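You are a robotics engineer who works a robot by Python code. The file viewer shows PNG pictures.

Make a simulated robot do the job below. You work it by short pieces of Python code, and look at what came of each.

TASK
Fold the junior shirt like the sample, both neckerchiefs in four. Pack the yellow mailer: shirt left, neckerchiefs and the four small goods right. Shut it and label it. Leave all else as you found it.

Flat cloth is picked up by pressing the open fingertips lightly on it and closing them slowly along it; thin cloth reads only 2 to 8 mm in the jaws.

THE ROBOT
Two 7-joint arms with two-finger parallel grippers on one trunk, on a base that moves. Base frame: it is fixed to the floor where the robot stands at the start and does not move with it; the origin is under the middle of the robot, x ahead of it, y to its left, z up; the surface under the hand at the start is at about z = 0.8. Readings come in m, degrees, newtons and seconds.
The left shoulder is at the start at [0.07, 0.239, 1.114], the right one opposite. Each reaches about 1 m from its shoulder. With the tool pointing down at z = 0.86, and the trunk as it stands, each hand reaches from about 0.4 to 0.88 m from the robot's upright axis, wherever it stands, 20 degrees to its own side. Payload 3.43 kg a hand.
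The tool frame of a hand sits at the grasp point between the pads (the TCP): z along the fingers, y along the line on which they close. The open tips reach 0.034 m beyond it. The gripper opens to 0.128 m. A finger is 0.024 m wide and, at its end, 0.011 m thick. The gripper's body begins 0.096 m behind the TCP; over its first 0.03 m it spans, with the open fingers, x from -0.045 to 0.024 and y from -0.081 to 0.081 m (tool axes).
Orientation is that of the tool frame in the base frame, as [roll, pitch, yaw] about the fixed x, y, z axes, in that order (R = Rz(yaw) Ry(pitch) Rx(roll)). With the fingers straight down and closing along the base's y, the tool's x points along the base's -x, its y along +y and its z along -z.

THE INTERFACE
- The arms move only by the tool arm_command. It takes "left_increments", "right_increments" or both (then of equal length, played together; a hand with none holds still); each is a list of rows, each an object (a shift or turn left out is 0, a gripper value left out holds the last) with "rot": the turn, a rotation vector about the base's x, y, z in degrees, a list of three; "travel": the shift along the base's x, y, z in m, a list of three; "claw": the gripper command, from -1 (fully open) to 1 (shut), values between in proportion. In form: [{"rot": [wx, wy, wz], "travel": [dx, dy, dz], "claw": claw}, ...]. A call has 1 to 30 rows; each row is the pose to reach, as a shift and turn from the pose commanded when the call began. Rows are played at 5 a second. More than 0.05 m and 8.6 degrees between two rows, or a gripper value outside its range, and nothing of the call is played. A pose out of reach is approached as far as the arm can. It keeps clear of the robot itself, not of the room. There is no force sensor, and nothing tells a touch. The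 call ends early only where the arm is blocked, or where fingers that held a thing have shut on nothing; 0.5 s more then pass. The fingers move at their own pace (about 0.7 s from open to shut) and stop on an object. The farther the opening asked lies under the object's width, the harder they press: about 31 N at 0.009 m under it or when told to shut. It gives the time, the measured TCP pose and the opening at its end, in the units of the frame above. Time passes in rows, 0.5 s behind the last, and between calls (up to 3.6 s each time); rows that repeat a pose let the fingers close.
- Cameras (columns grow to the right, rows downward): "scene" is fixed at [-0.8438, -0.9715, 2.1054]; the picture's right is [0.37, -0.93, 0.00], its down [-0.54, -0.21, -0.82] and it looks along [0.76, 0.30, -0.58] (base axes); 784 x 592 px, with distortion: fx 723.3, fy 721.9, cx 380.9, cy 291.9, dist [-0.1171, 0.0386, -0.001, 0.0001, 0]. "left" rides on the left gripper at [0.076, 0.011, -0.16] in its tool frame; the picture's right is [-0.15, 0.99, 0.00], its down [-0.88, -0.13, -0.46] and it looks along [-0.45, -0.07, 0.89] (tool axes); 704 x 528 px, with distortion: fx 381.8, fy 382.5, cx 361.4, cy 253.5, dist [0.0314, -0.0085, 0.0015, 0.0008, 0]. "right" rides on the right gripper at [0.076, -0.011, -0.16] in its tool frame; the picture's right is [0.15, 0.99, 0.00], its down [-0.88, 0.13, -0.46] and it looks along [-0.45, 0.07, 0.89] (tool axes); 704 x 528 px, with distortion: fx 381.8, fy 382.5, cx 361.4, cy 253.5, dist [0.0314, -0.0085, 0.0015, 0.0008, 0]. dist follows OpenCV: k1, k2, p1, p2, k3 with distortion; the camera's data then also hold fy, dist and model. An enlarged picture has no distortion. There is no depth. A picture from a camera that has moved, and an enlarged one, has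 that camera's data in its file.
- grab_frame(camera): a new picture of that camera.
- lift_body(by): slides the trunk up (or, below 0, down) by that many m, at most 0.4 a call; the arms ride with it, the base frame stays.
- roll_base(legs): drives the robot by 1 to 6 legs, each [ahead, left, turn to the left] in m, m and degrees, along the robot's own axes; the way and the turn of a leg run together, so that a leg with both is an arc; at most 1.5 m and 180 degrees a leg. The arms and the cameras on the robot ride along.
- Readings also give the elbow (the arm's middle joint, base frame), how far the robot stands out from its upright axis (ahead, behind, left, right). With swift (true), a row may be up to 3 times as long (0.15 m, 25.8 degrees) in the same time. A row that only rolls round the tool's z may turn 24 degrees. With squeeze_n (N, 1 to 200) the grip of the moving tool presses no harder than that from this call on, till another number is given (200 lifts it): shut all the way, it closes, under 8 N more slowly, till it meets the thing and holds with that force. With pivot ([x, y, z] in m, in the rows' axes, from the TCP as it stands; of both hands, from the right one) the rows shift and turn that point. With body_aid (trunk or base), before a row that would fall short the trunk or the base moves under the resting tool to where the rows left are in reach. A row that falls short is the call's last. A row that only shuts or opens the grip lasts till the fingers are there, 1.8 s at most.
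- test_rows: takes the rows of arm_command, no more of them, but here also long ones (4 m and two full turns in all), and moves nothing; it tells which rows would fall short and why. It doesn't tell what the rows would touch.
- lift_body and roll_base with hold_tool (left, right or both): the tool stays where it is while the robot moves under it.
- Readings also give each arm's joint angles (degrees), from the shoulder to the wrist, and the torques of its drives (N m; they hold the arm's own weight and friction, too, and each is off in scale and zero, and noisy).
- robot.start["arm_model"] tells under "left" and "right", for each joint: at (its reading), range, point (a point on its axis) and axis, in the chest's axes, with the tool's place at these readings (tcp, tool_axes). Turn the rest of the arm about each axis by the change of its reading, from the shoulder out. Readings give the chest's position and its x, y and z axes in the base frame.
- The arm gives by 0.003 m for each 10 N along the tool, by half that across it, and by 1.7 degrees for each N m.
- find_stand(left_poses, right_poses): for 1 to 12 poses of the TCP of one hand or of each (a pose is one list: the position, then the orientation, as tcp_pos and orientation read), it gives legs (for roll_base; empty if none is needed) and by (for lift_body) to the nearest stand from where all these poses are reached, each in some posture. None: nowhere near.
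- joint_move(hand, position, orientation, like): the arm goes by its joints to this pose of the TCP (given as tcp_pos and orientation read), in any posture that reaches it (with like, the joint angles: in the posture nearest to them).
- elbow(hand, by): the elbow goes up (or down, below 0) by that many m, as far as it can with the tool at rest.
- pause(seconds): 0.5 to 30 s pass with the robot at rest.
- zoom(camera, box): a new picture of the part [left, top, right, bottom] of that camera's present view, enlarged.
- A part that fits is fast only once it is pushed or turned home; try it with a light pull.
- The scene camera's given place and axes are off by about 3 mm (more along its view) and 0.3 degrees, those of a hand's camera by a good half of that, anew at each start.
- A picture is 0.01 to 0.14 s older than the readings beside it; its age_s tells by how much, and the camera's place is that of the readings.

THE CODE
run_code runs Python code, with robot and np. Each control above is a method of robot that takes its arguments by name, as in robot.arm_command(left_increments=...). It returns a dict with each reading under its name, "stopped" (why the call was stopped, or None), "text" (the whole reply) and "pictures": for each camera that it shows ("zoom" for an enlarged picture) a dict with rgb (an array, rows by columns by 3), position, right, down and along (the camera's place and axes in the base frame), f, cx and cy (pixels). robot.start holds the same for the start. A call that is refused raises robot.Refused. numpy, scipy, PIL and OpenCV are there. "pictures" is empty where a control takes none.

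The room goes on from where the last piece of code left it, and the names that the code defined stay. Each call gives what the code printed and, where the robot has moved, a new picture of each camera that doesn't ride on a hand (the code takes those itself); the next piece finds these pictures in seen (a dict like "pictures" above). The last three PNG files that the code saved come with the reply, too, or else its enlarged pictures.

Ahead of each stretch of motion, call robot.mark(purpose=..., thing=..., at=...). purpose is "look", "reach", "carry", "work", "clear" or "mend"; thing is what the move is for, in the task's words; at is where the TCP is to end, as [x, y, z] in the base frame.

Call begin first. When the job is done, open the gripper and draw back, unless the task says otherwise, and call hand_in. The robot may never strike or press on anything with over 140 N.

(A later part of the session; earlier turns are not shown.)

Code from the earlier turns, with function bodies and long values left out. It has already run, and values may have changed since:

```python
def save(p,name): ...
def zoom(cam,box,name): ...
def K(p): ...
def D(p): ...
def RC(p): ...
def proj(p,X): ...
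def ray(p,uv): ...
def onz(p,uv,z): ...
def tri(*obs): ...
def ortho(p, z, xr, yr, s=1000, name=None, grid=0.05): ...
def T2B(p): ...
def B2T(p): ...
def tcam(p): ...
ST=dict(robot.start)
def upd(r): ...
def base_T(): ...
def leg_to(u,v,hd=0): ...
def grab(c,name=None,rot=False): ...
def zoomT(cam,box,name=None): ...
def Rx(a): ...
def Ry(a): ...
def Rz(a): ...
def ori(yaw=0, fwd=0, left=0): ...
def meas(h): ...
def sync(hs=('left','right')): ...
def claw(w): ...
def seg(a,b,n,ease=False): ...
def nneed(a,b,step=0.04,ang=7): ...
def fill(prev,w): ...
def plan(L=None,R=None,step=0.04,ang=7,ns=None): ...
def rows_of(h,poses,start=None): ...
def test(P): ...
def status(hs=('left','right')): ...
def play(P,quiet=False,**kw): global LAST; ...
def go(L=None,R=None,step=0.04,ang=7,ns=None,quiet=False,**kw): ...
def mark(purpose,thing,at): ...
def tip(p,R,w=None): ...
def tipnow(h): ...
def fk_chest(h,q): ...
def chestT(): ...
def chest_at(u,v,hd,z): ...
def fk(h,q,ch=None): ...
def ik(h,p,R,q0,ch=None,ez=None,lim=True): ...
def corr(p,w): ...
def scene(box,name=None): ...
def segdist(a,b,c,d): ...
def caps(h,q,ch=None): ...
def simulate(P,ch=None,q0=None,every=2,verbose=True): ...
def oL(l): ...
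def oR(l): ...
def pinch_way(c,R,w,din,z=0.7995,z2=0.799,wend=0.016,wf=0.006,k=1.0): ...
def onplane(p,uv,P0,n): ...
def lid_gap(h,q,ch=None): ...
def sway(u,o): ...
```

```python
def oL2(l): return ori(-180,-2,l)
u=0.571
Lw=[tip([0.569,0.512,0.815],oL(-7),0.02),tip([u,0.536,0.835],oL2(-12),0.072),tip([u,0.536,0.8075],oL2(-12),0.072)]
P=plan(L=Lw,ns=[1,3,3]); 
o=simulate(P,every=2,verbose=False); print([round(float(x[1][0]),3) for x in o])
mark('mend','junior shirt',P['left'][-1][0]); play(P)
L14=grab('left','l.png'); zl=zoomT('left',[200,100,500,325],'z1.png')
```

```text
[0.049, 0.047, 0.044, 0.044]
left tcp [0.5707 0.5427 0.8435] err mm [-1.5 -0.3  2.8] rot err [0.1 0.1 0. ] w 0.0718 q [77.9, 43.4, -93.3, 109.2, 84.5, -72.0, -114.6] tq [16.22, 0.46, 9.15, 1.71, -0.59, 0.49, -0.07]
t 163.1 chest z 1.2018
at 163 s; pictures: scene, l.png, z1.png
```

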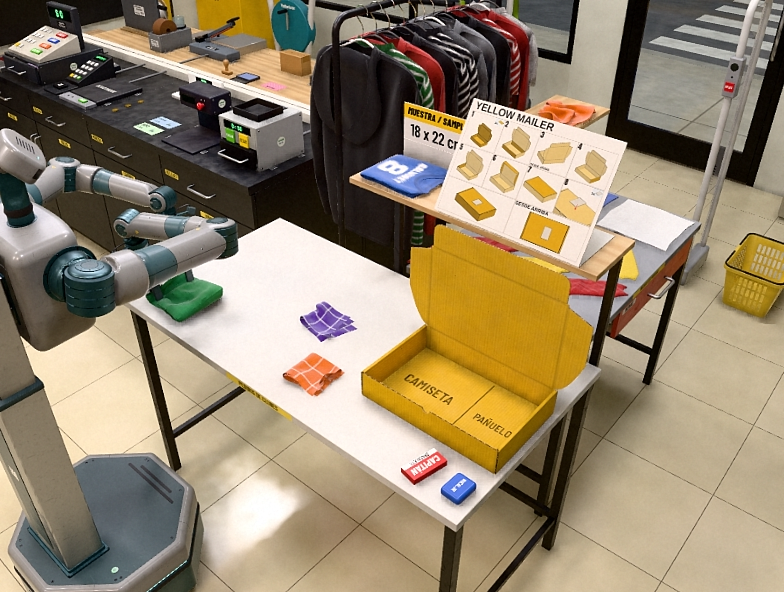

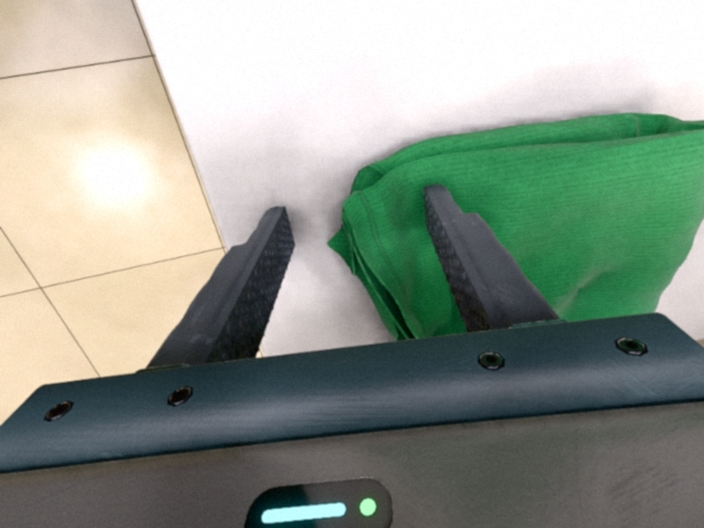

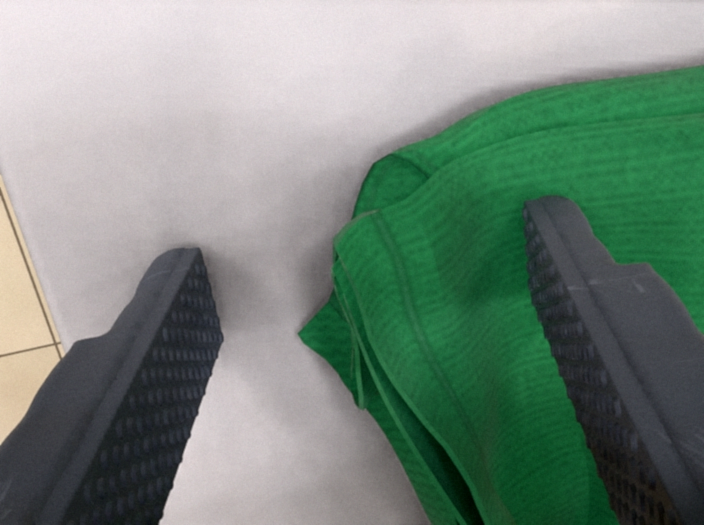

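```python
print(onz(zl,(385,155),0.81),onz(zl,(298,334),0.805),onz(zl,(345,270),0.806),onz(zl,(335,250),0.83))
Lw=[tip([u,0.520,0.8045],oL2(-13),0.044),tip([u,0.508,0.8025],oL2(-15),0.022),tip([u,0.503,0.8015],oL2(-16),0.0),(None,None,0.0)]
go(L=Lw,ns=[4,4,1,1])
L14=grab('left','l.png'); zl=zoomT('left',[240,120,460,290],'z1.png'); z=scene([120,240,250,340],'z3.png')
```

```text
[0.5955 0.5293 0.81  ] [0.5552 0.556  0.805 ] [0.5693 0.542  0.806 ] [0.5843 0.546  0.83  ]
left tcp [0.5714 0.5123 0.8389] err mm [-0.8 -0.   4.7] rot err [ 0.  -0.2  0.3] w 0.007 q [76.7, 41.7, -93.1, 108.6, 84.5, -67.9, -113.6] tq [13.57, -0.18, 7.26, 1.75, -0.42, 0.45, 0.03]
t 165.5 chest z 1.2015
at 165 s; pictures: scene, l.png, z1.png, z3.png
```

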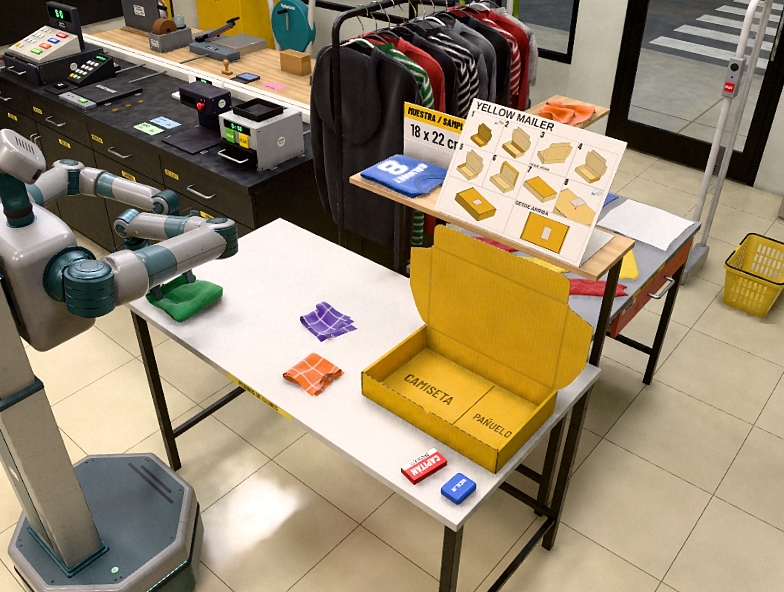

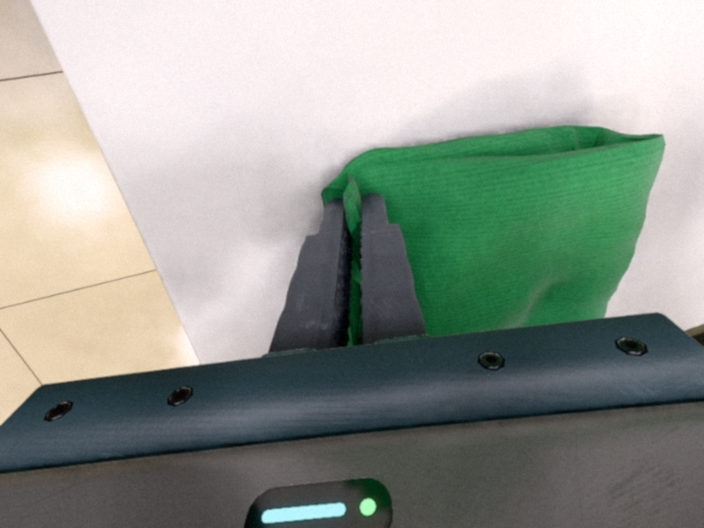

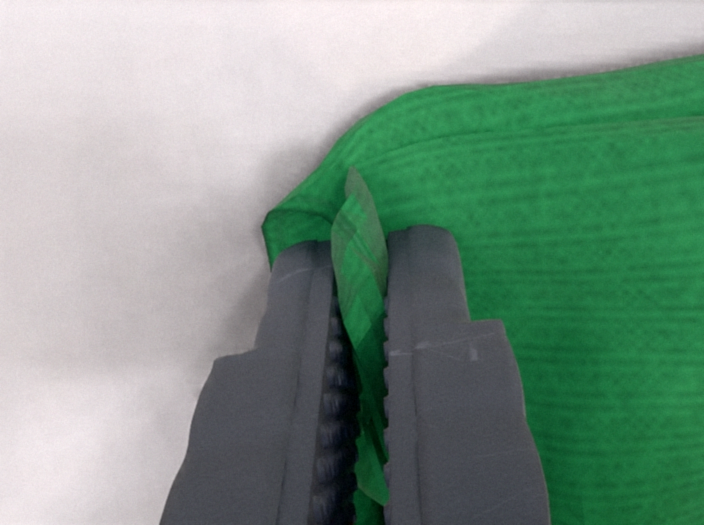

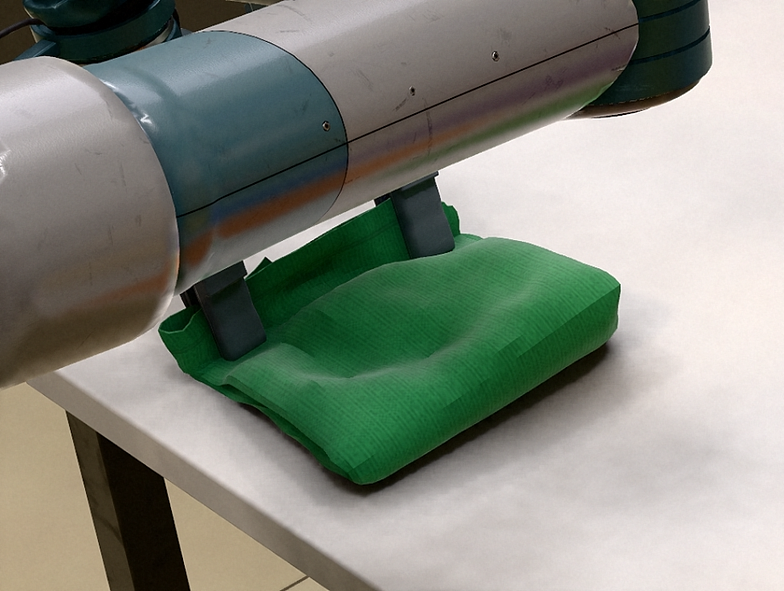

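```python
mark('carry','junior shirt',[0.57,0.49,0.89])
go(L=[tip([0.571,0.495,0.855],ori(-180,-4,-8),0)],R=[tip([0.453,0.498,0.855],oR(-5),0)],ns=[4])
L14=grab('left','l.png'); R14=grab('right','r.png'); z=scene([120,240,250,340],'z3.png')
```

```text
left tcp [0.5727 0.4987 0.8891] err mm [-0.7 -1.   0.5] rot err [ 0.1 -0.1  0.1] w 0.0067 q [83.3, 36.3, -92.9, 108.4, 88.6, -78.8, -108.2] tq [17.19, -0.23, 9.85, 1.36, -0.39, 0.36, 0.01]
right tcp [0.4501 0.5003 0.8889] err mm [ 0.1 -0.7  0.2] rot err [-0.2 -0.   0.2] w 0.007 q [82.7, -3.7, -95.2, 106.3, -101.6, 94.2, -70.3] tq [23.78, -1.82, 9.1, 1.03, -0.02, 0.02, -0.02]
t 167.4 chest z 1.2014
at 168 s; pictures: scene, l.png, r.png, z3.png
```

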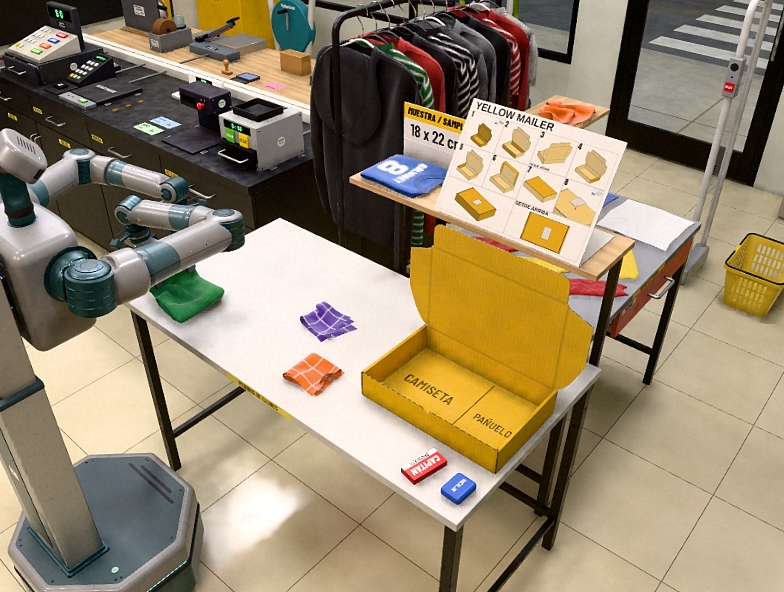

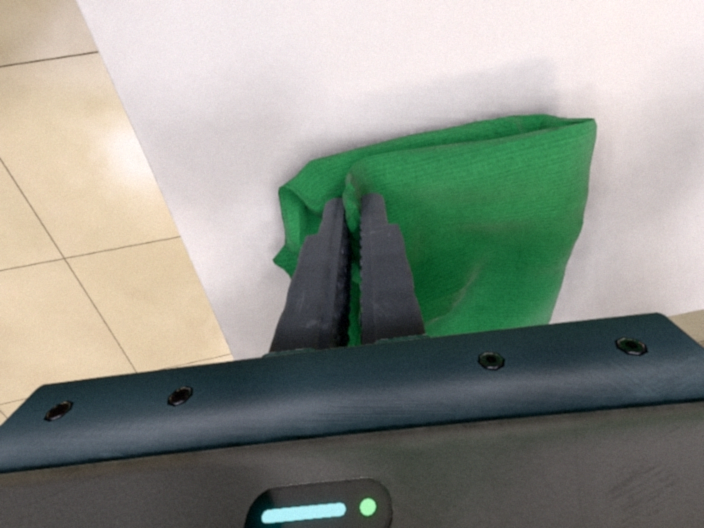

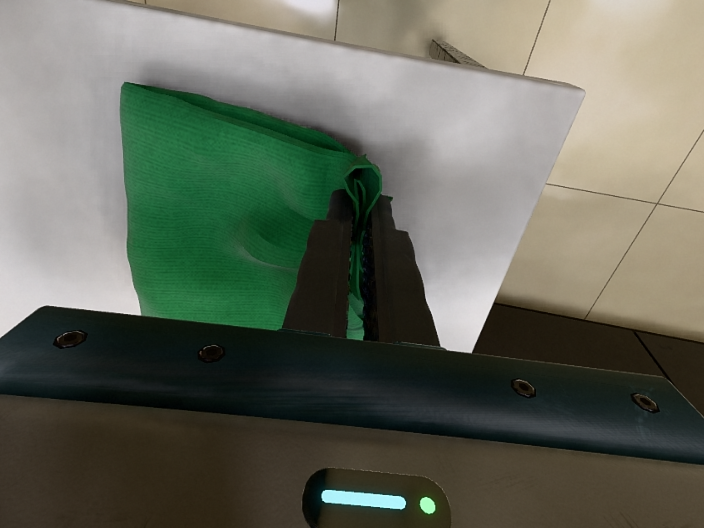

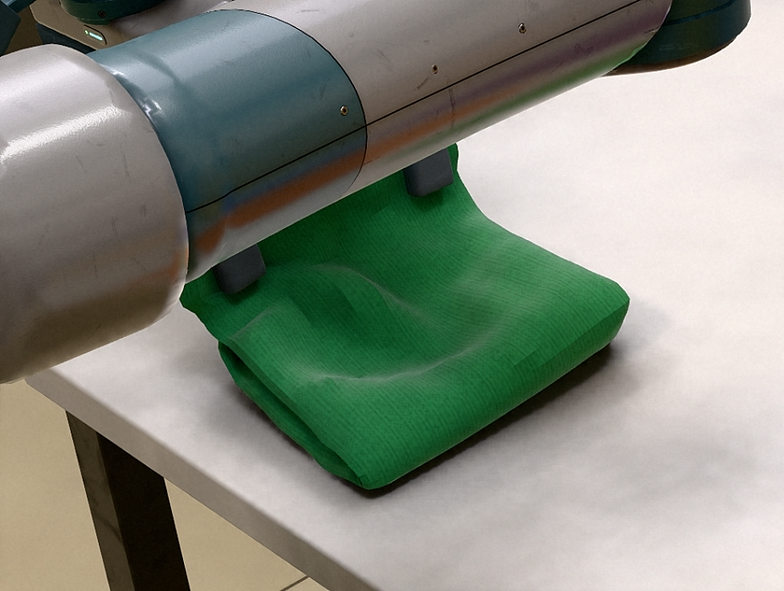

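```python
def oF(l): return ori(-180,-4,l)
Lw=[tip([0.571,0.56,0.84],oF(-20),0),tip([0.571,0.608,0.832],oF(-32),0)]
Rw=[tip([0.453,0.562,0.838],oR(-8),0),tip([0.453,0.61,0.828],oR(-10),0)]
L2=[tip([0.571,0.615,0.835],oF(-36),0.04),tip([0.571,0.665,0.85],oF(-55),0.085),tip([0.571,0.66,0.815],oF(-62),0.09),tip([0.571,0.615,0.812],oF(-62),0.09)]
P=plan(L=Lw+L2,R=Rw+[(None,None,None)]*4,step=0.03); r=test(P)
o=simulate(P,every=3)
print(fk('left',o[-1][3]['left'])[2][[3,5]])
```

```text
every row is in reach
2 gap 0.043 ('body', 'body') [0, 0] [  77.   50.  -89.  107.   94.  -69. -126.] [  81.  -14.  -97.   92. -101.   95.  -74.]
5 gap 0.043 ('body', 'body') [0, 0] [  68.   60.  -82.  101.  110.  -63. -150.] [  80.  -22.  -98.   80. -101.   95.  -78.]
8 gap 0.063 ('body', 'body') [0, 0] [  43.   61.  -52.   88.  124.  -74. -172.] [  80.  -22.  -98.   80. -101.   95.  -78.]
11 gap 0.062 ('body', 'body') [0, 0] [  27.   47.  -26.   83.  113.  -85. -172.] [  80.  -22.  -98.   80. -101.   95.  -78.]
12 gap 0.055 ('body', 'body') [0, 0] [  27.   46.  -26.   85.  112.  -83. -170.] [  80.  -22.  -98.   80. -101.   95.  -78.]
[[0.2572 0.914  0.9385]
 [0.5898 0.8528 0.9385]]
at 168 s; pictures: scene
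```

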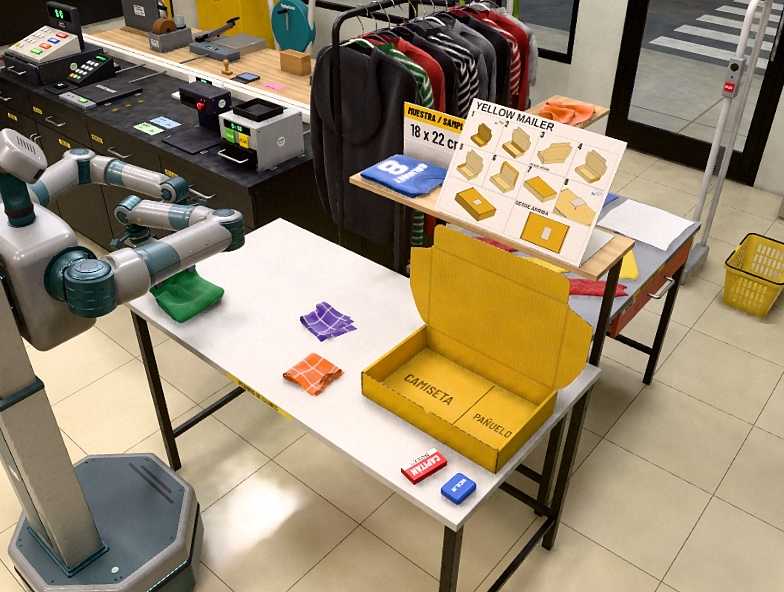

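```python
mark('mend','junior shirt',Lw[-1][0])
go(L=Lw,R=Rw,step=0.025)
L14=grab('left','l.png'); R14=grab('right','r.png'); z=scene([105,235,235,335],'z3.png')
```

```text
left tcp [0.5725 0.6246 0.8607] err mm [-0.8 -1.3 -0.1] rot err [-0.2 -0.2 -0.1] w 0.0067 q [71.5, 58.8, -85.9, 103.7, 105.8, -62.2, -144.5] tq [14.18, 3.0, 10.16, 2.62, 0.07, 0.53, 0.02]
right tcp [0.4504 0.6152 0.8612] err mm [ 0.3 -0.7 -0.2] rot err [ 0.1 -0.2 -0.2] w 0.007 q [80.2, -21.3, -97.5, 81.3, -101.5, 95.5, -77.0] tq [22.83, -3.16, 8.99, 1.5, -0.06, 0.1, 0.02]
t 169.4 chest z 1.2006
at 169 s; pictures: scene, l.png, r.png, z3.png
```

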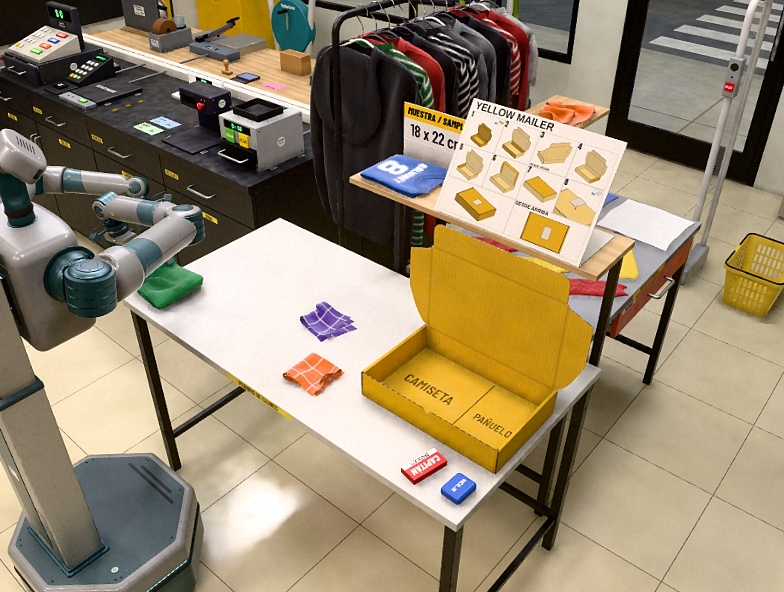

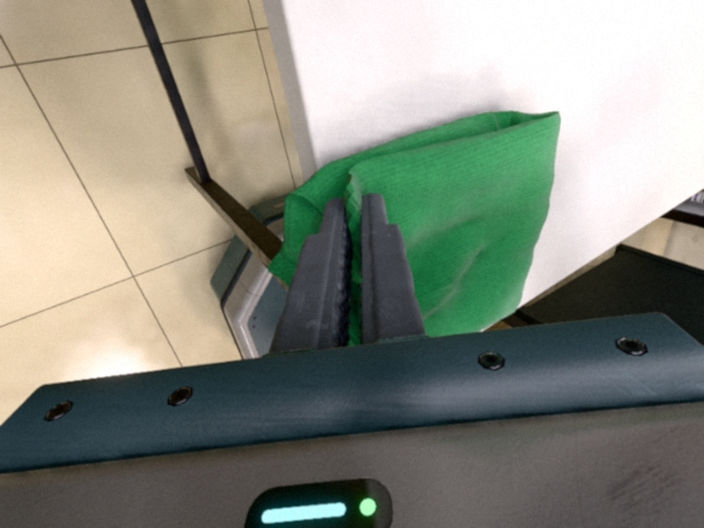

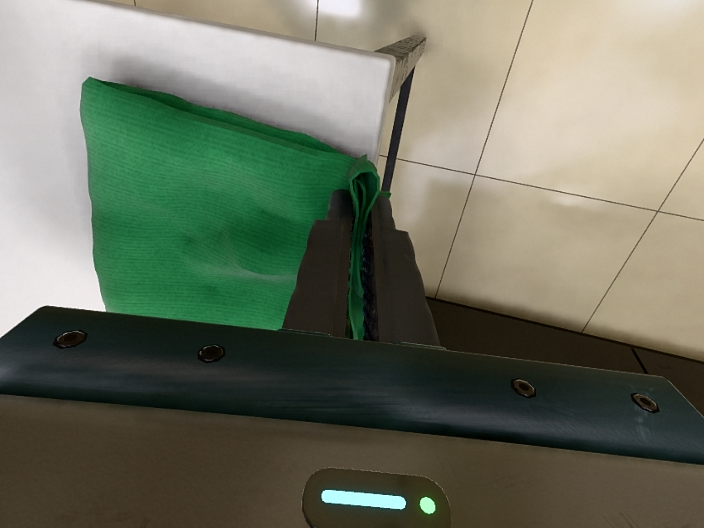

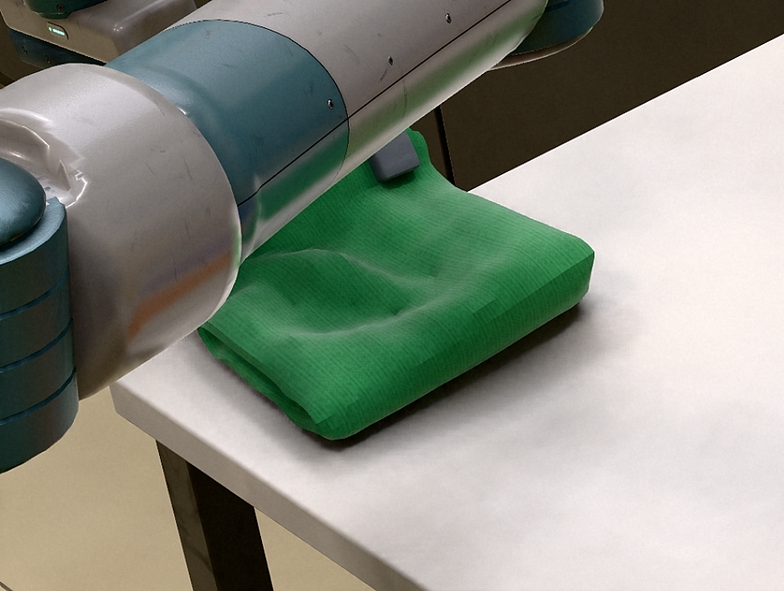

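```python
go(L=[tip([0.571,0.615,0.835],oF(-36),0.04),tip([0.573,0.675,0.85],oF(-55),0.085),tip([0.573,0.675,0.818],oF(-62),0.09)],ns=[2,3,2])
L15=grab('left','l.png'); R15=grab('right','r.png'); zl=zoomT('left',[230,100,590,370],'z1.png')
```

```text
left tcp [0.5746 0.7041 0.8342] err mm [-0.8 -0.9  0.3] rot err [0.2 0.1 0.1] w 0.0899 q [24.1, 43.9, -13.8, 80.2, 108.0, -94.4, -171.8] tq [12.49, 10.39, 7.79, 6.55, 0.94, 0.25, 0.02]
t 172.4 chest z 1.2009
at 173 s; pictures: scene, l.png, r.png, z1.png
```

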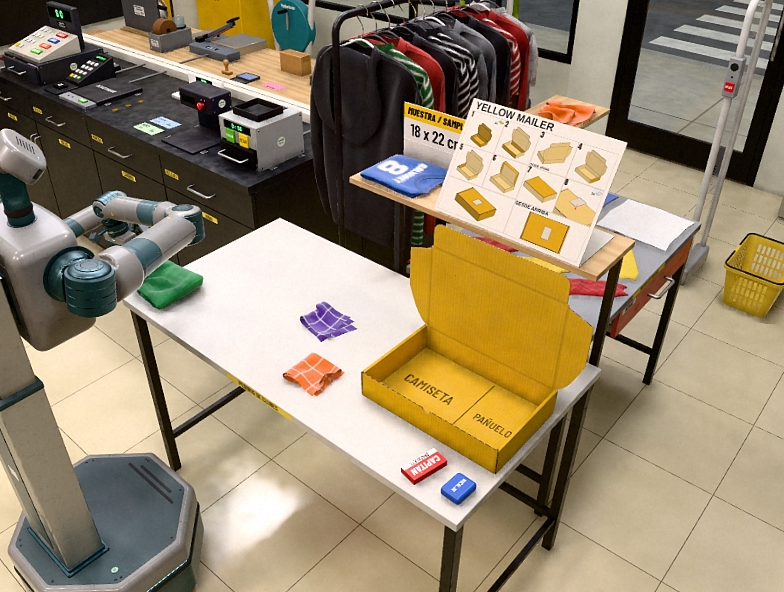

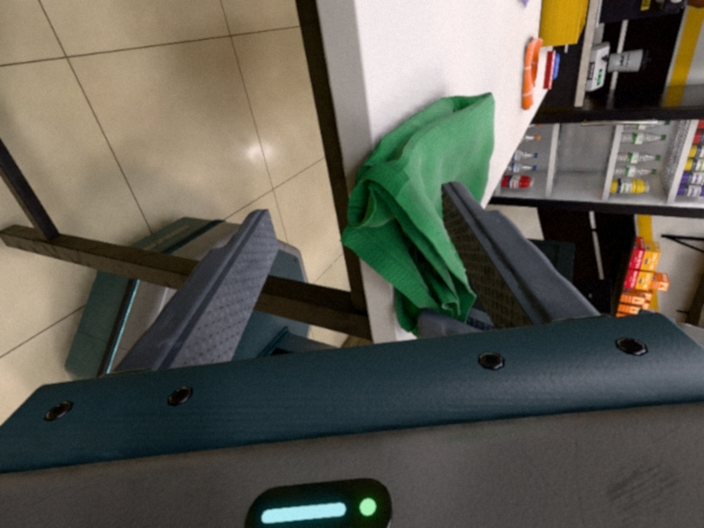

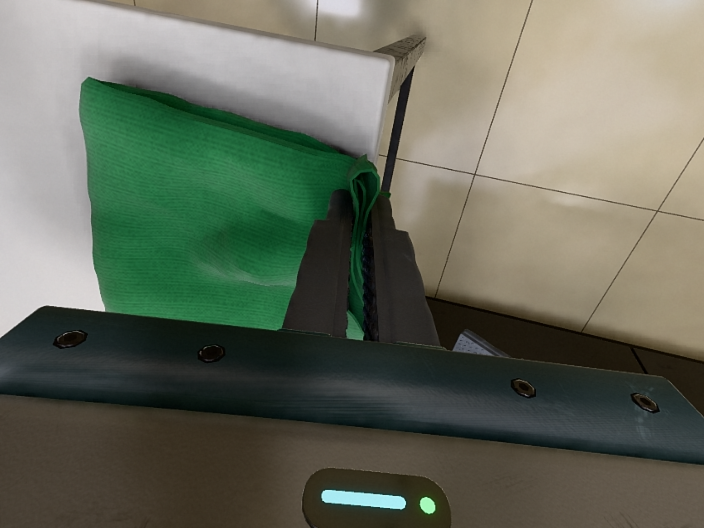

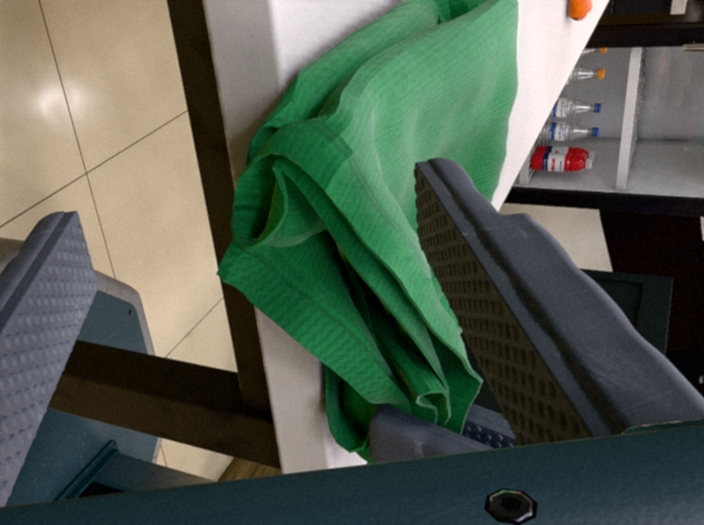

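```python
print(tri((L14,(268,268)),(L15,(340,241))))
for nme,uv,uu in [('collar tip',(218,274),0.555),('shoulder',(235,190),0.59),('hem corner',(270,160),0.585),('hem mid',(375,250),0.54),('near loop',(340,440),0.45),('flap',(240,248),0.56)]:
    print(nme,onplane(zl,uv,[uu,0,0],[1,0,0]))
print('edge',onz(L15,(370,140),0.801),onz(L15,(357,10),0.801))
```

```text
(array([0.5386, 0.6521, 0.7866]), [1.7570656346724745, 1.6865428230323487])
collar tip [0.555 0.675 0.803]
shoulder [0.59   0.6897 0.8235]
hem corner [0.585  0.6586 0.8168]
hem mid [0.54   0.6251 0.8331]
near loop [0.45   0.6267 0.8125]
flap [0.56   0.667  0.8071]
edge [0.5969 0.6194 0.801 ] [0.666  0.6149 0.801 ]
at 173 s; pictures: none, as the robot has not moved
```

```python
mark('mend','junior shirt',[0.568,0.638,0.832])
go(L=[tip([0.569,0.665,0.808],oF(-62),0.09),tip([0.567,0.622,0.807],oF(-62),0.09),tip([0.567,0.613,0.812],oF(-60),0.045),tip([0.567,0.608,0.818],oF(-58),0.014),(None,None,0.0),(None,None,0.0)],ns=[1,2,3,3,1,1])
L15=grab('left','l.png'); zl=zoomT('left',[230,100,500,330],'z1.png')
```

```text
left tcp [0.5682 0.6356 0.8371] err mm [-1.1 -1.1  1.1] rot err [-0.1  0.1  0.1] w 0.0074 q [23.4, 41.3, -16.5, 91.1, 102.3, -89.1, -162.0] tq [12.16, 8.57, 7.86, 6.45, 0.78, 0.44, -0.09]
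t 180.1 chest z 1.2009
at 180 s; pictures: scene, l.png, z1.png
```

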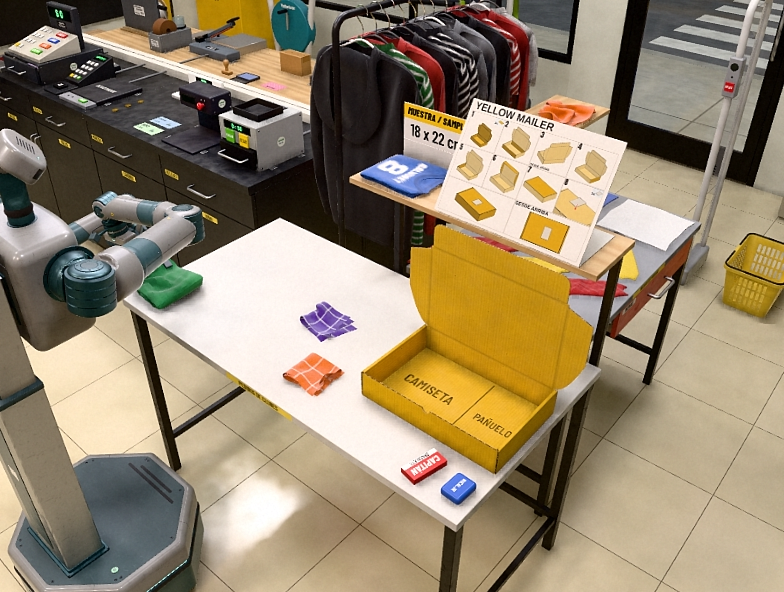

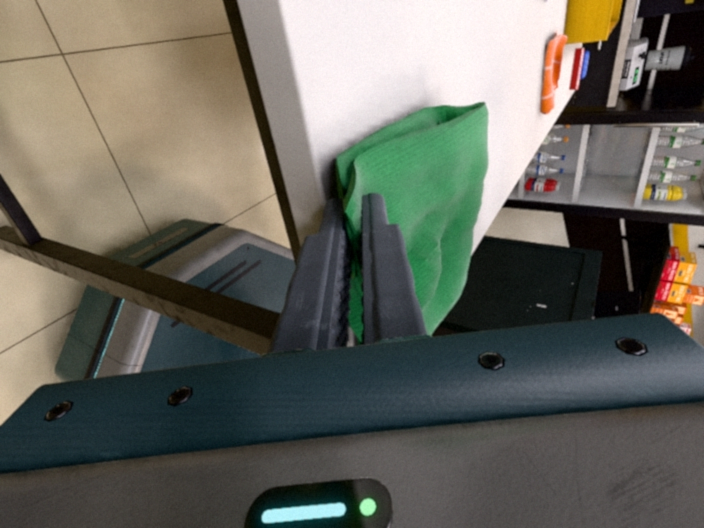

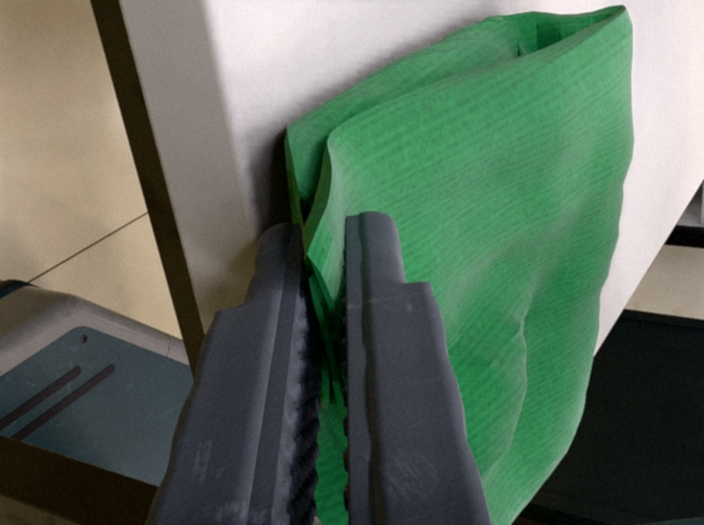

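```python
Lw=[tip([0.569,0.585,0.885],oF(-42),0),tip([0.585,0.53,0.965],ori(-180,0,-18),0),tip([0.677,0.487,1.085],ori(-180,8,0),0)]
Rw=[tip([0.453,0.587,0.89],oR(-10),0),tip([0.468,0.53,0.967],ori(0,9,-8),0),tip([0.559,0.487,1.085],ori(0,17,0),0)]
P=plan(L=Lw,R=Rw,step=0.028,ang=6); r=test(P)
o=simulate(P,every=3,verbose=False); print([round(float(x[1][0]),3) for x in o])
if 'every row' in r['text'] and min(x[1][0] for x in o)>0.015:
    mark('carry','junior shirt',P['left'][-1][0]); play(P)
    L14=grab('left','l.png'); R14=grab('right','r.png'); z=scene([120,150,300,310],'z3.png')
```

```text
every row is in reach
[0.041, 0.038, 0.021, 0.014, 0.004]
at 180 s; pictures: scene
```

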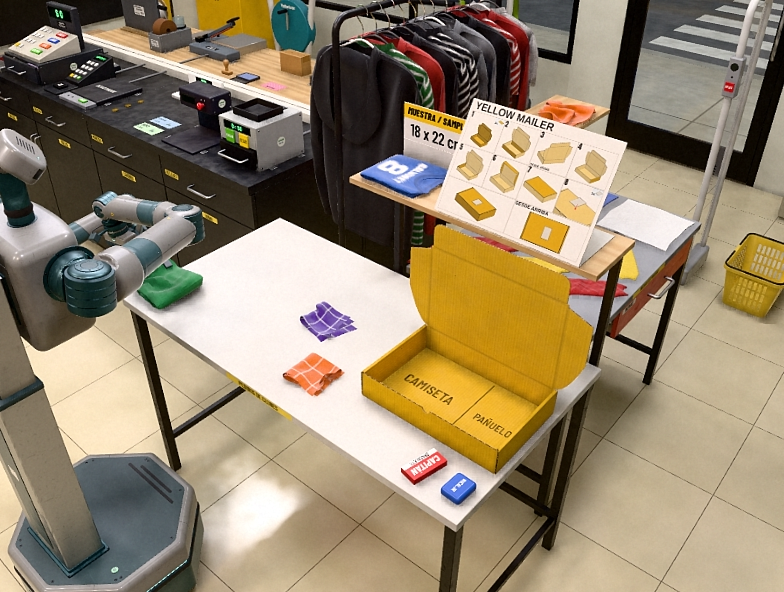

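```python
print([(round(float(x[1][0]),3),)+x[1][1:] for x in o])
P=plan(L=Lw[:2],R=Rw[:2],step=0.028,ang=6)
mark('carry','junior shirt',P['left'][-1][0]); play(P); print(B2T(ST['left_elbow']),B2T(ST['right_elbow']))
L14=grab('left','l.png'); R14=grab('right','r.png'); z=scene([110,190,270,320],'z3.png')
```

```text
[(0.041, 'body', 'body'), (0.038, 'fore', 'body'), (0.021, 'fore', 'body'), (0.014, 'fore', 'body'), (0.004, 'fore', 'body')]
left tcp [0.5842 0.5383 0.9983] err mm [-0.8 -2.2  1. ] rot err [-0.3  0.1  0.1] w 0.007 q [64.1, 38.7, -48.9, 111.8, 86.7, -102.5, -113.8] tq [16.37, 1.86, 9.04, 2.83, -0.27, 0.51, 0.0]
right tcp [0.4627 0.5327 1.    ] err mm [ 0.1 -2.  -0.3] rot err [-0.2  0.1 -0.1] w 0.007 q [97.4, -9.5, -91.7, 100.7, -89.3, 96.5, -71.1] tq [24.05, 1.71, 9.58, -0.35, 0.04, 0.25, -0.03]
t 183.0 chest z 1.2009
[0.4168 0.8612 1.068 ] [0.5031 0.2366 1.254 ]
at 183 s; pictures: scene, l.png, r.png, z3.png
```

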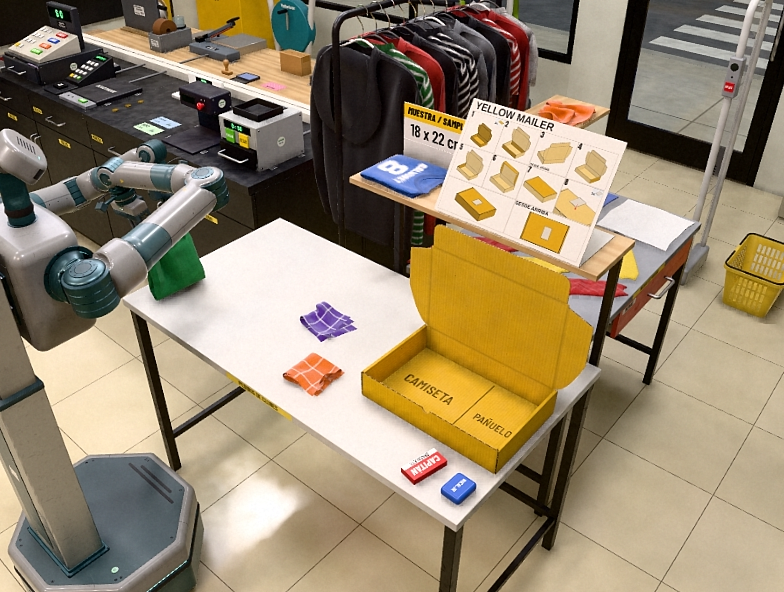

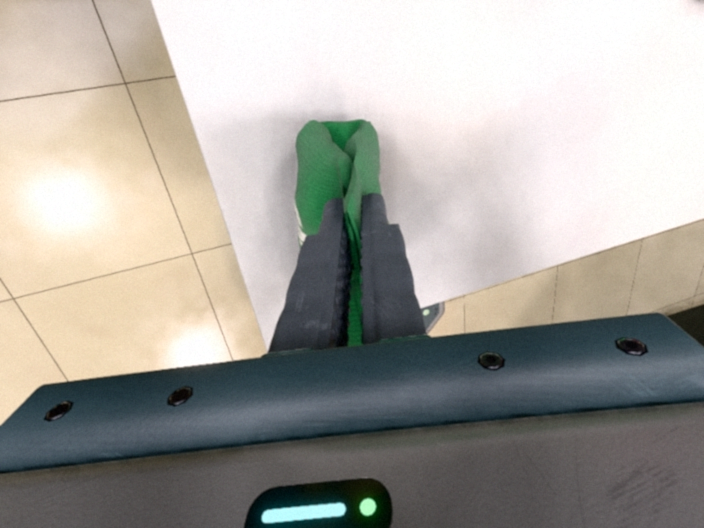

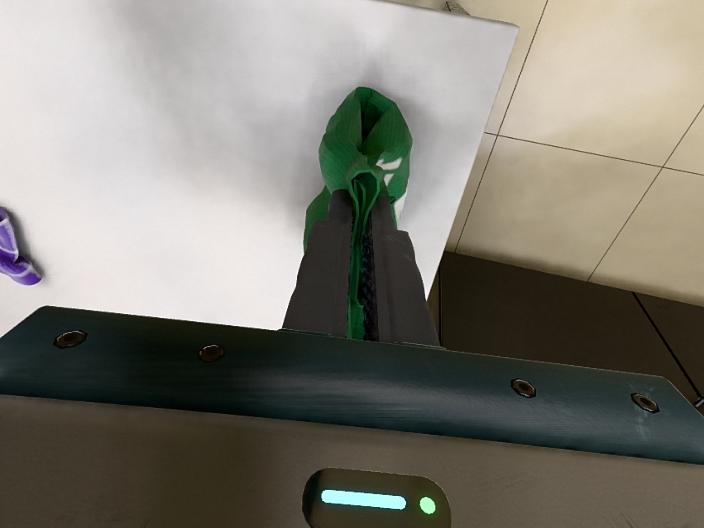

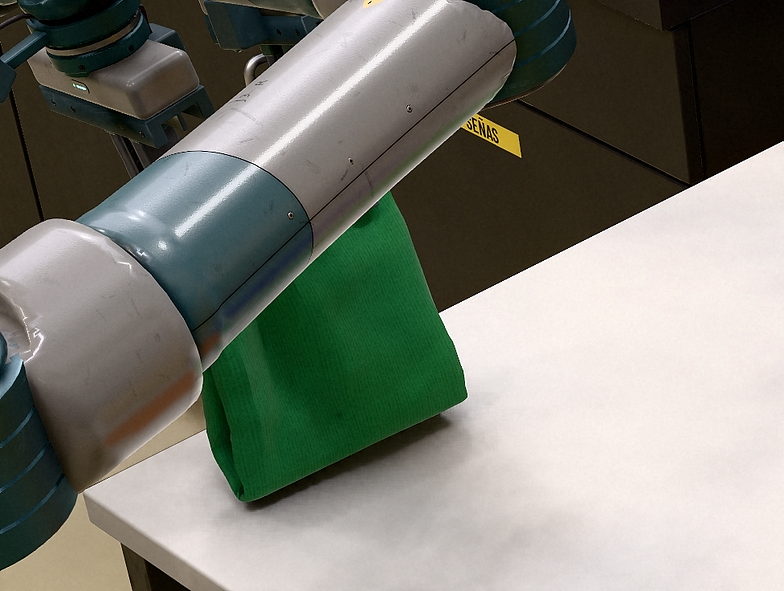

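```python
mark('carry','junior shirt',[0.715,-0.29,1.11])
r=upd(robot.elbow(hand='left',by=0.17)); status(['left']); print(B2T(ST['left_elbow']))
P=plan(L=Lw[2:],R=Rw[2:],step=0.035,ang=6); r=test(P)
o=simulate(P,every=2,verbose=False); print([(round(float(x[1][0]),3),)+x[1][1:] for x in o])
if 'every row' in r['text'] and min(x[1][0] for x in o)>0.015:
    play(P)
    print(B2T(ST['left_elbow']),B2T(ST['right_elbow']))
    L14=grab('left','l.png'); R14=grab('right','r.png')
```

```text
left tcp [0.5841 0.5388 0.998 ] err mm [-0.9 -1.7  0.7] rot err [-0.3  0.1  0.1] w 0.007 q [96.2, 46.7, -94.8, 111.8, 101.7, -71.6, -116.1] tq [16.24, -1.11, 10.39, -0.11, -0.3, 0.42, -0.07]
t 185.1 chest z 1.2017
[0.4086 0.9028 1.234 ]
every row is in reach
[(0.042, 'body', 'body'), (0.043, 'fore', 'wrist'), (0.037, 'fore', 'wrist')]
left tcp [0.671  0.4854 1.1195] err mm [-1.3 -1.6  0.8] rot err [-0.2  0.1 -0. ] w 0.007 q [110.5, 26.9, -96.8, 92.9, 101.0, -88.3, -114.5] tq [18.85, -1.13, 9.8, -1.61, -0.89, 0.39, 0.02]
right tcp [0.5494 0.4861 1.1175] err mm [ 0.4 -0.9 -0. ] rot err [-0.3 -0.   0. ] w 0.007 q [105.4, 2.2, -84.0, 101.3, -90.7, 96.2, -81.4] tq [26.32, 1.59, 9.33, -2.3, -0.22, 0.11, -0.02]
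t 187.0 chest z 1.2002
[0.4652 0.7774 1.336 ] [0.5019 0.1493 1.318 ]
at 188 s; pictures: scene, l.png, r.png
```

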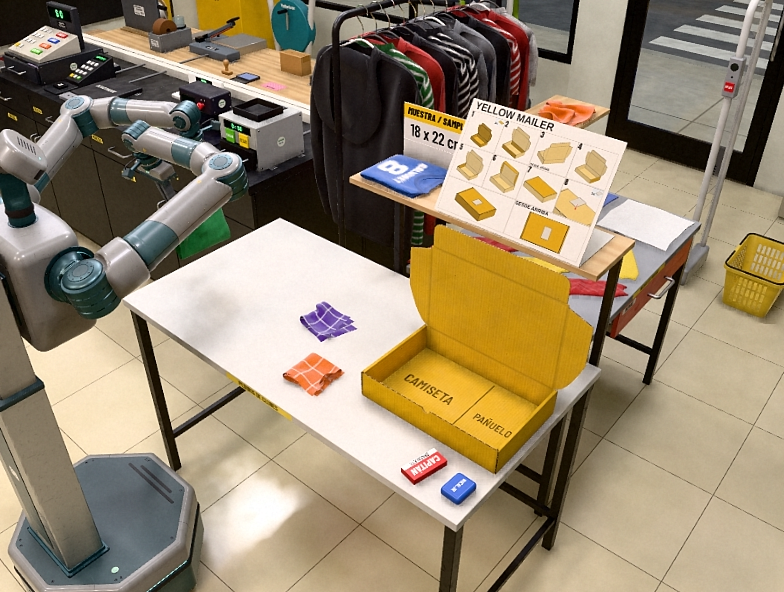

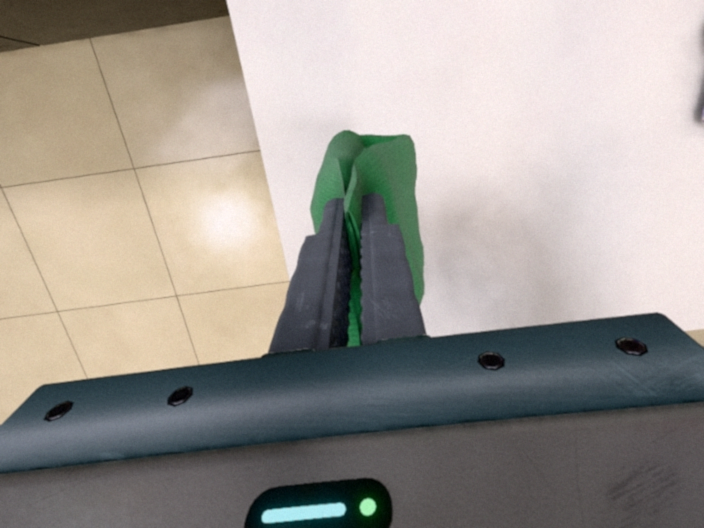

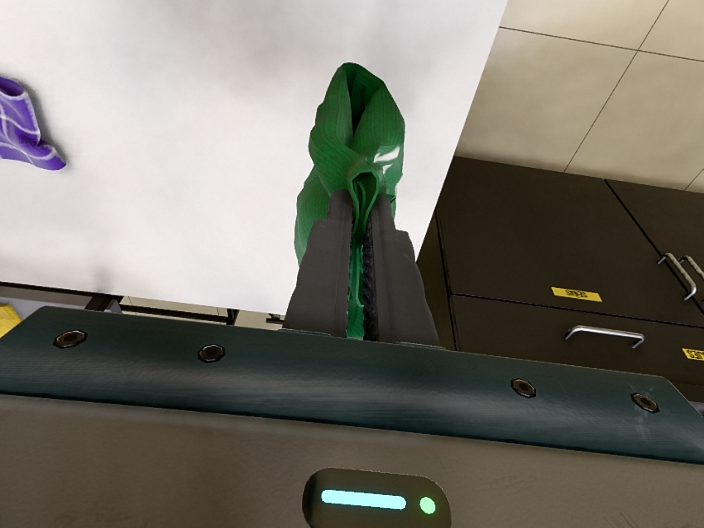

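```python
r=upd(robot.roll_base(legs=[leg_to(0.058,-0.41,0)])); sync(); print(base_T()); status()
L16=grab('left','l.png'); R16=grab('right','r.png'); z=scene([300,200,620,500],'z3.png')
```

```text
[ 0.0576 -0.4144  0.5   ]
left tcp [ 0.7066 -0.2989  1.1196] err mm [0. 0. 0.] rot err [0. 0. 0.] w 0.007 q [110.5, 26.9, -96.8, 92.9, 101.0, -88.2, -114.6] tq [18.58, -1.24, 10.02, -2.24, -0.79, 0.37, -0.12]
right tcp [ 0.5845 -0.2999  1.1176] err mm [0. 0. 0.] rot err [0. 0. 0.] w 0.007 q [105.4, 2.2, -84.0, 101.3, -90.7, 96.2, -81.4] tq [25.91, 1.84, 9.27, -2.24, -0.23, 0.11, -0.07]
t 193.1 chest z 1.2002
at 194 s; pictures: scene, l.png, r.png, z3.png
```

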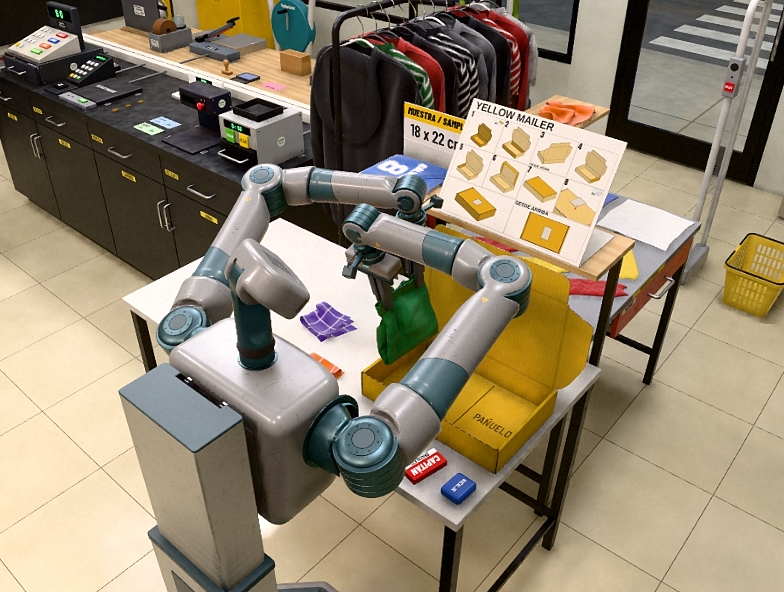

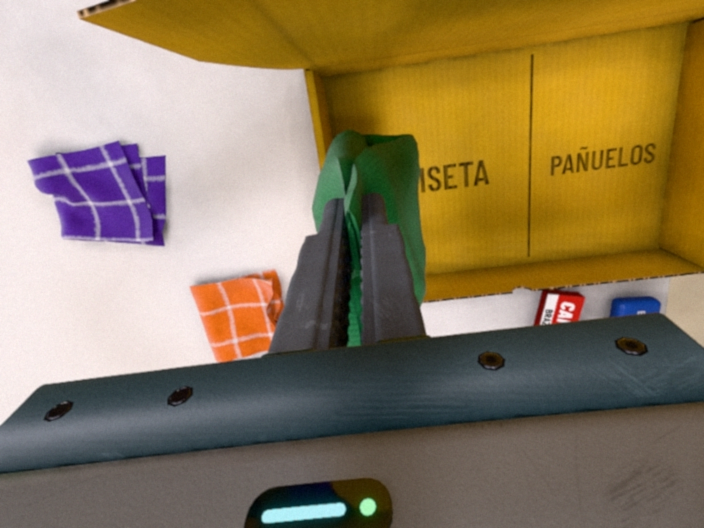

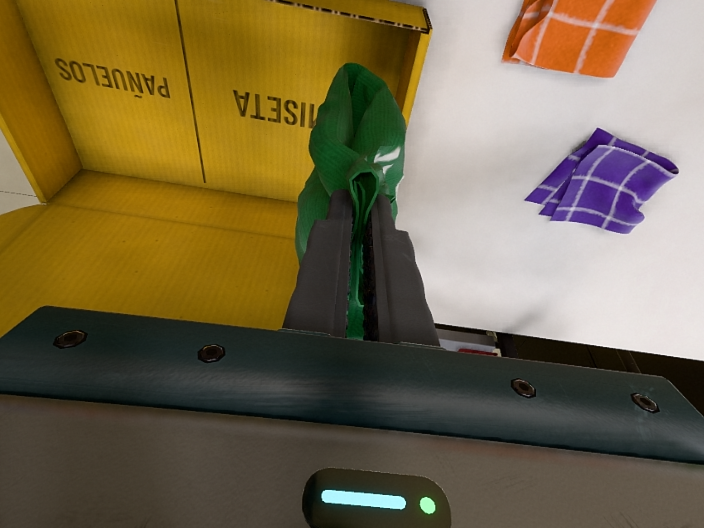

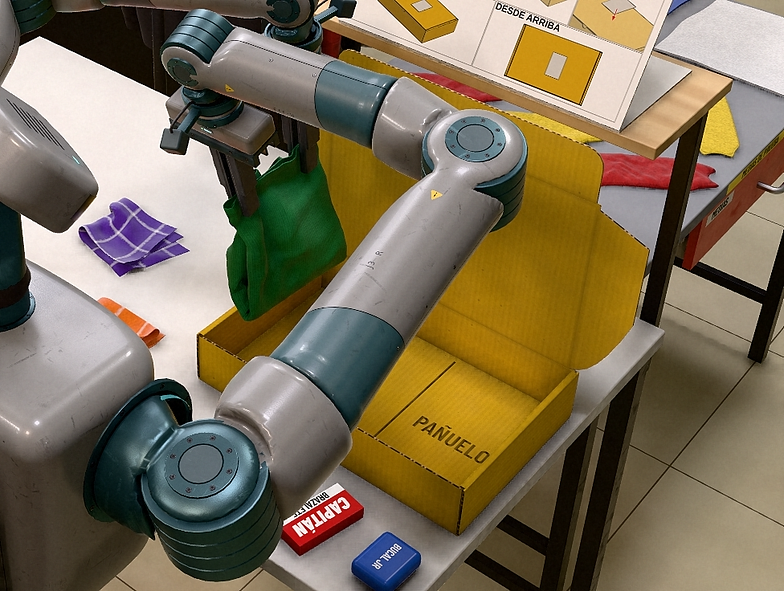

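```python
print('divider back',tri((L16,(532,54)),(R16,(204,182))))
print('floor BR',tri((L16,(690,21)),(R16,(83,170))))
print('floor FR',onz(L16,(660,248),0.804),'floor BL',onz(L16,(324,76),0.804), 'div front',onz(L16,(529,257),0.804))
print('top BL',onz(L16,(305,68),0.879),onz(L16,(313,70),0.879),'top FL',onz(R16,(431,28),0.879),onz(R16,(419,30),0.879),'top BR',onz(R16,(40,203),0.879),onz(R16,(48,200),0.879))
print('lid flap corner',onplane(L16,(79,14),[0,0,1.104],[0,0,1]))
print('near bottom',tri((R16,(350,63)),(z,(247,320))),'far bottom',tri((L16,(348,130)),(z,(338,262))),onz(L16,(348,130),0.92),onz(L16,(414,137),0.92))
```

```text
divider back (array([ 0.8036, -0.5075,  0.7979]), [3.020257613737386, 2.3649114918768155])
floor BR (array([ 0.8106, -0.6698,  0.8035]), [2.6657546842274544, 1.941417302229437])
floor FR [ 0.5514 -0.6663  0.804 ] floor BL [ 0.8139 -0.2671  0.804 ] div front [ 0.5601 -0.5012  0.804 ]
top BL [ 0.8149 -0.2567  0.879 ] [ 0.8121 -0.2641  0.879 ] top FL [ 0.5479 -0.2601  0.879 ] [ 0.5509 -0.2696  0.879 ] top BR [ 0.8137 -0.6825  0.879 ] [ 0.8068 -0.6706  0.879 ]
lid flap corner [ 0.8168 -0.1964  1.104 ]
near bottom (array([ 0.5717, -0.3235,  0.9264]), [1.1358886178555536, 0.6891651075180982]) far bottom (array([ 0.7631, -0.3059,  0.8999]), [19.06142104878905, 12.894117287855549]) [ 0.7538 -0.2918  0.92  ] [ 0.7395 -0.3511  0.92  ]
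at 194 s; pictures: none, as the robot has not moved
```

```python
way=[(-0.293,1.0,0),(-0.299,0.97,3),(-0.347,0.95,10),(-0.401,0.906,19),(-0.443,0.852,27)]
P=plan(L=[tip([0.717,v,z],ori(-180,8,l),0) for v,z,l in way],R=[tip([0.600,v,z],ori(0,17,l),0) for v,z,l in way],step=0.025,ang=5); r=test(P)
o=simulate(P,every=2,verbose=False); print([(round(float(x[1][0]),3),)+x[1][1:] for x in o]); print([lid_gap('left',x[3]['left'])[0] for x in o])
if 'every row' in r['text'] and min(x[1][0] for x in o)>0.012:
    mark('carry','junior shirt',P['left'][-1][0]); play(P)
    L17=grab('left','l.png'); R17=grab('right','r.png'); z=scene([330,260,580,480],'z3.png')
```

```text
every row is in reach
[(0.038, 'fore', 'wrist'), (0.038, 'fore', 'fore'), (0.04, 'fore', 'wrist'), (0.042, 'body', 'body'), (0.042, 'body', 'body'), (0.042, 'body', 'body'), (0.042, 'body', 'body'), (0.042, 'body', 'body')]
[(0.049, 'cam'), (0.025, 'cam'), (0.022, 'cam'), (0.022, 'cam'), (0.022, 'cam'), (0.022, 'cam'), (0.022, 'cam'), (0.022, 'cam')]
left tcp [ 0.7128 -0.4584  0.8819] err mm [ 0.5 -0.1 -0.1] rot err [ 0.2 -0.3 -0.2] w 0.007 q [92.8, -9.2, -114.0, 66.0, 86.7, -92.3, -107.5] tq [20.63, 0.23, 7.7, -1.36, -0.9, -0.03, -0.1]
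right tcp [ 0.5905 -0.4582  0.8805] err mm [ 0.5 -0.4 -0.5] rot err [ 0.1  0.1 -0.1] w 0.007 q [75.5, 38.3, -92.6, 125.4, -124.7, 61.0, -82.4] tq [22.64, 0.92, 9.29, 3.01, -0.27, -0.48, 0.01]
t 198.7 chest z 1.1995
at 199 s; pictures: scene, l.png, r.png, z3.png
```

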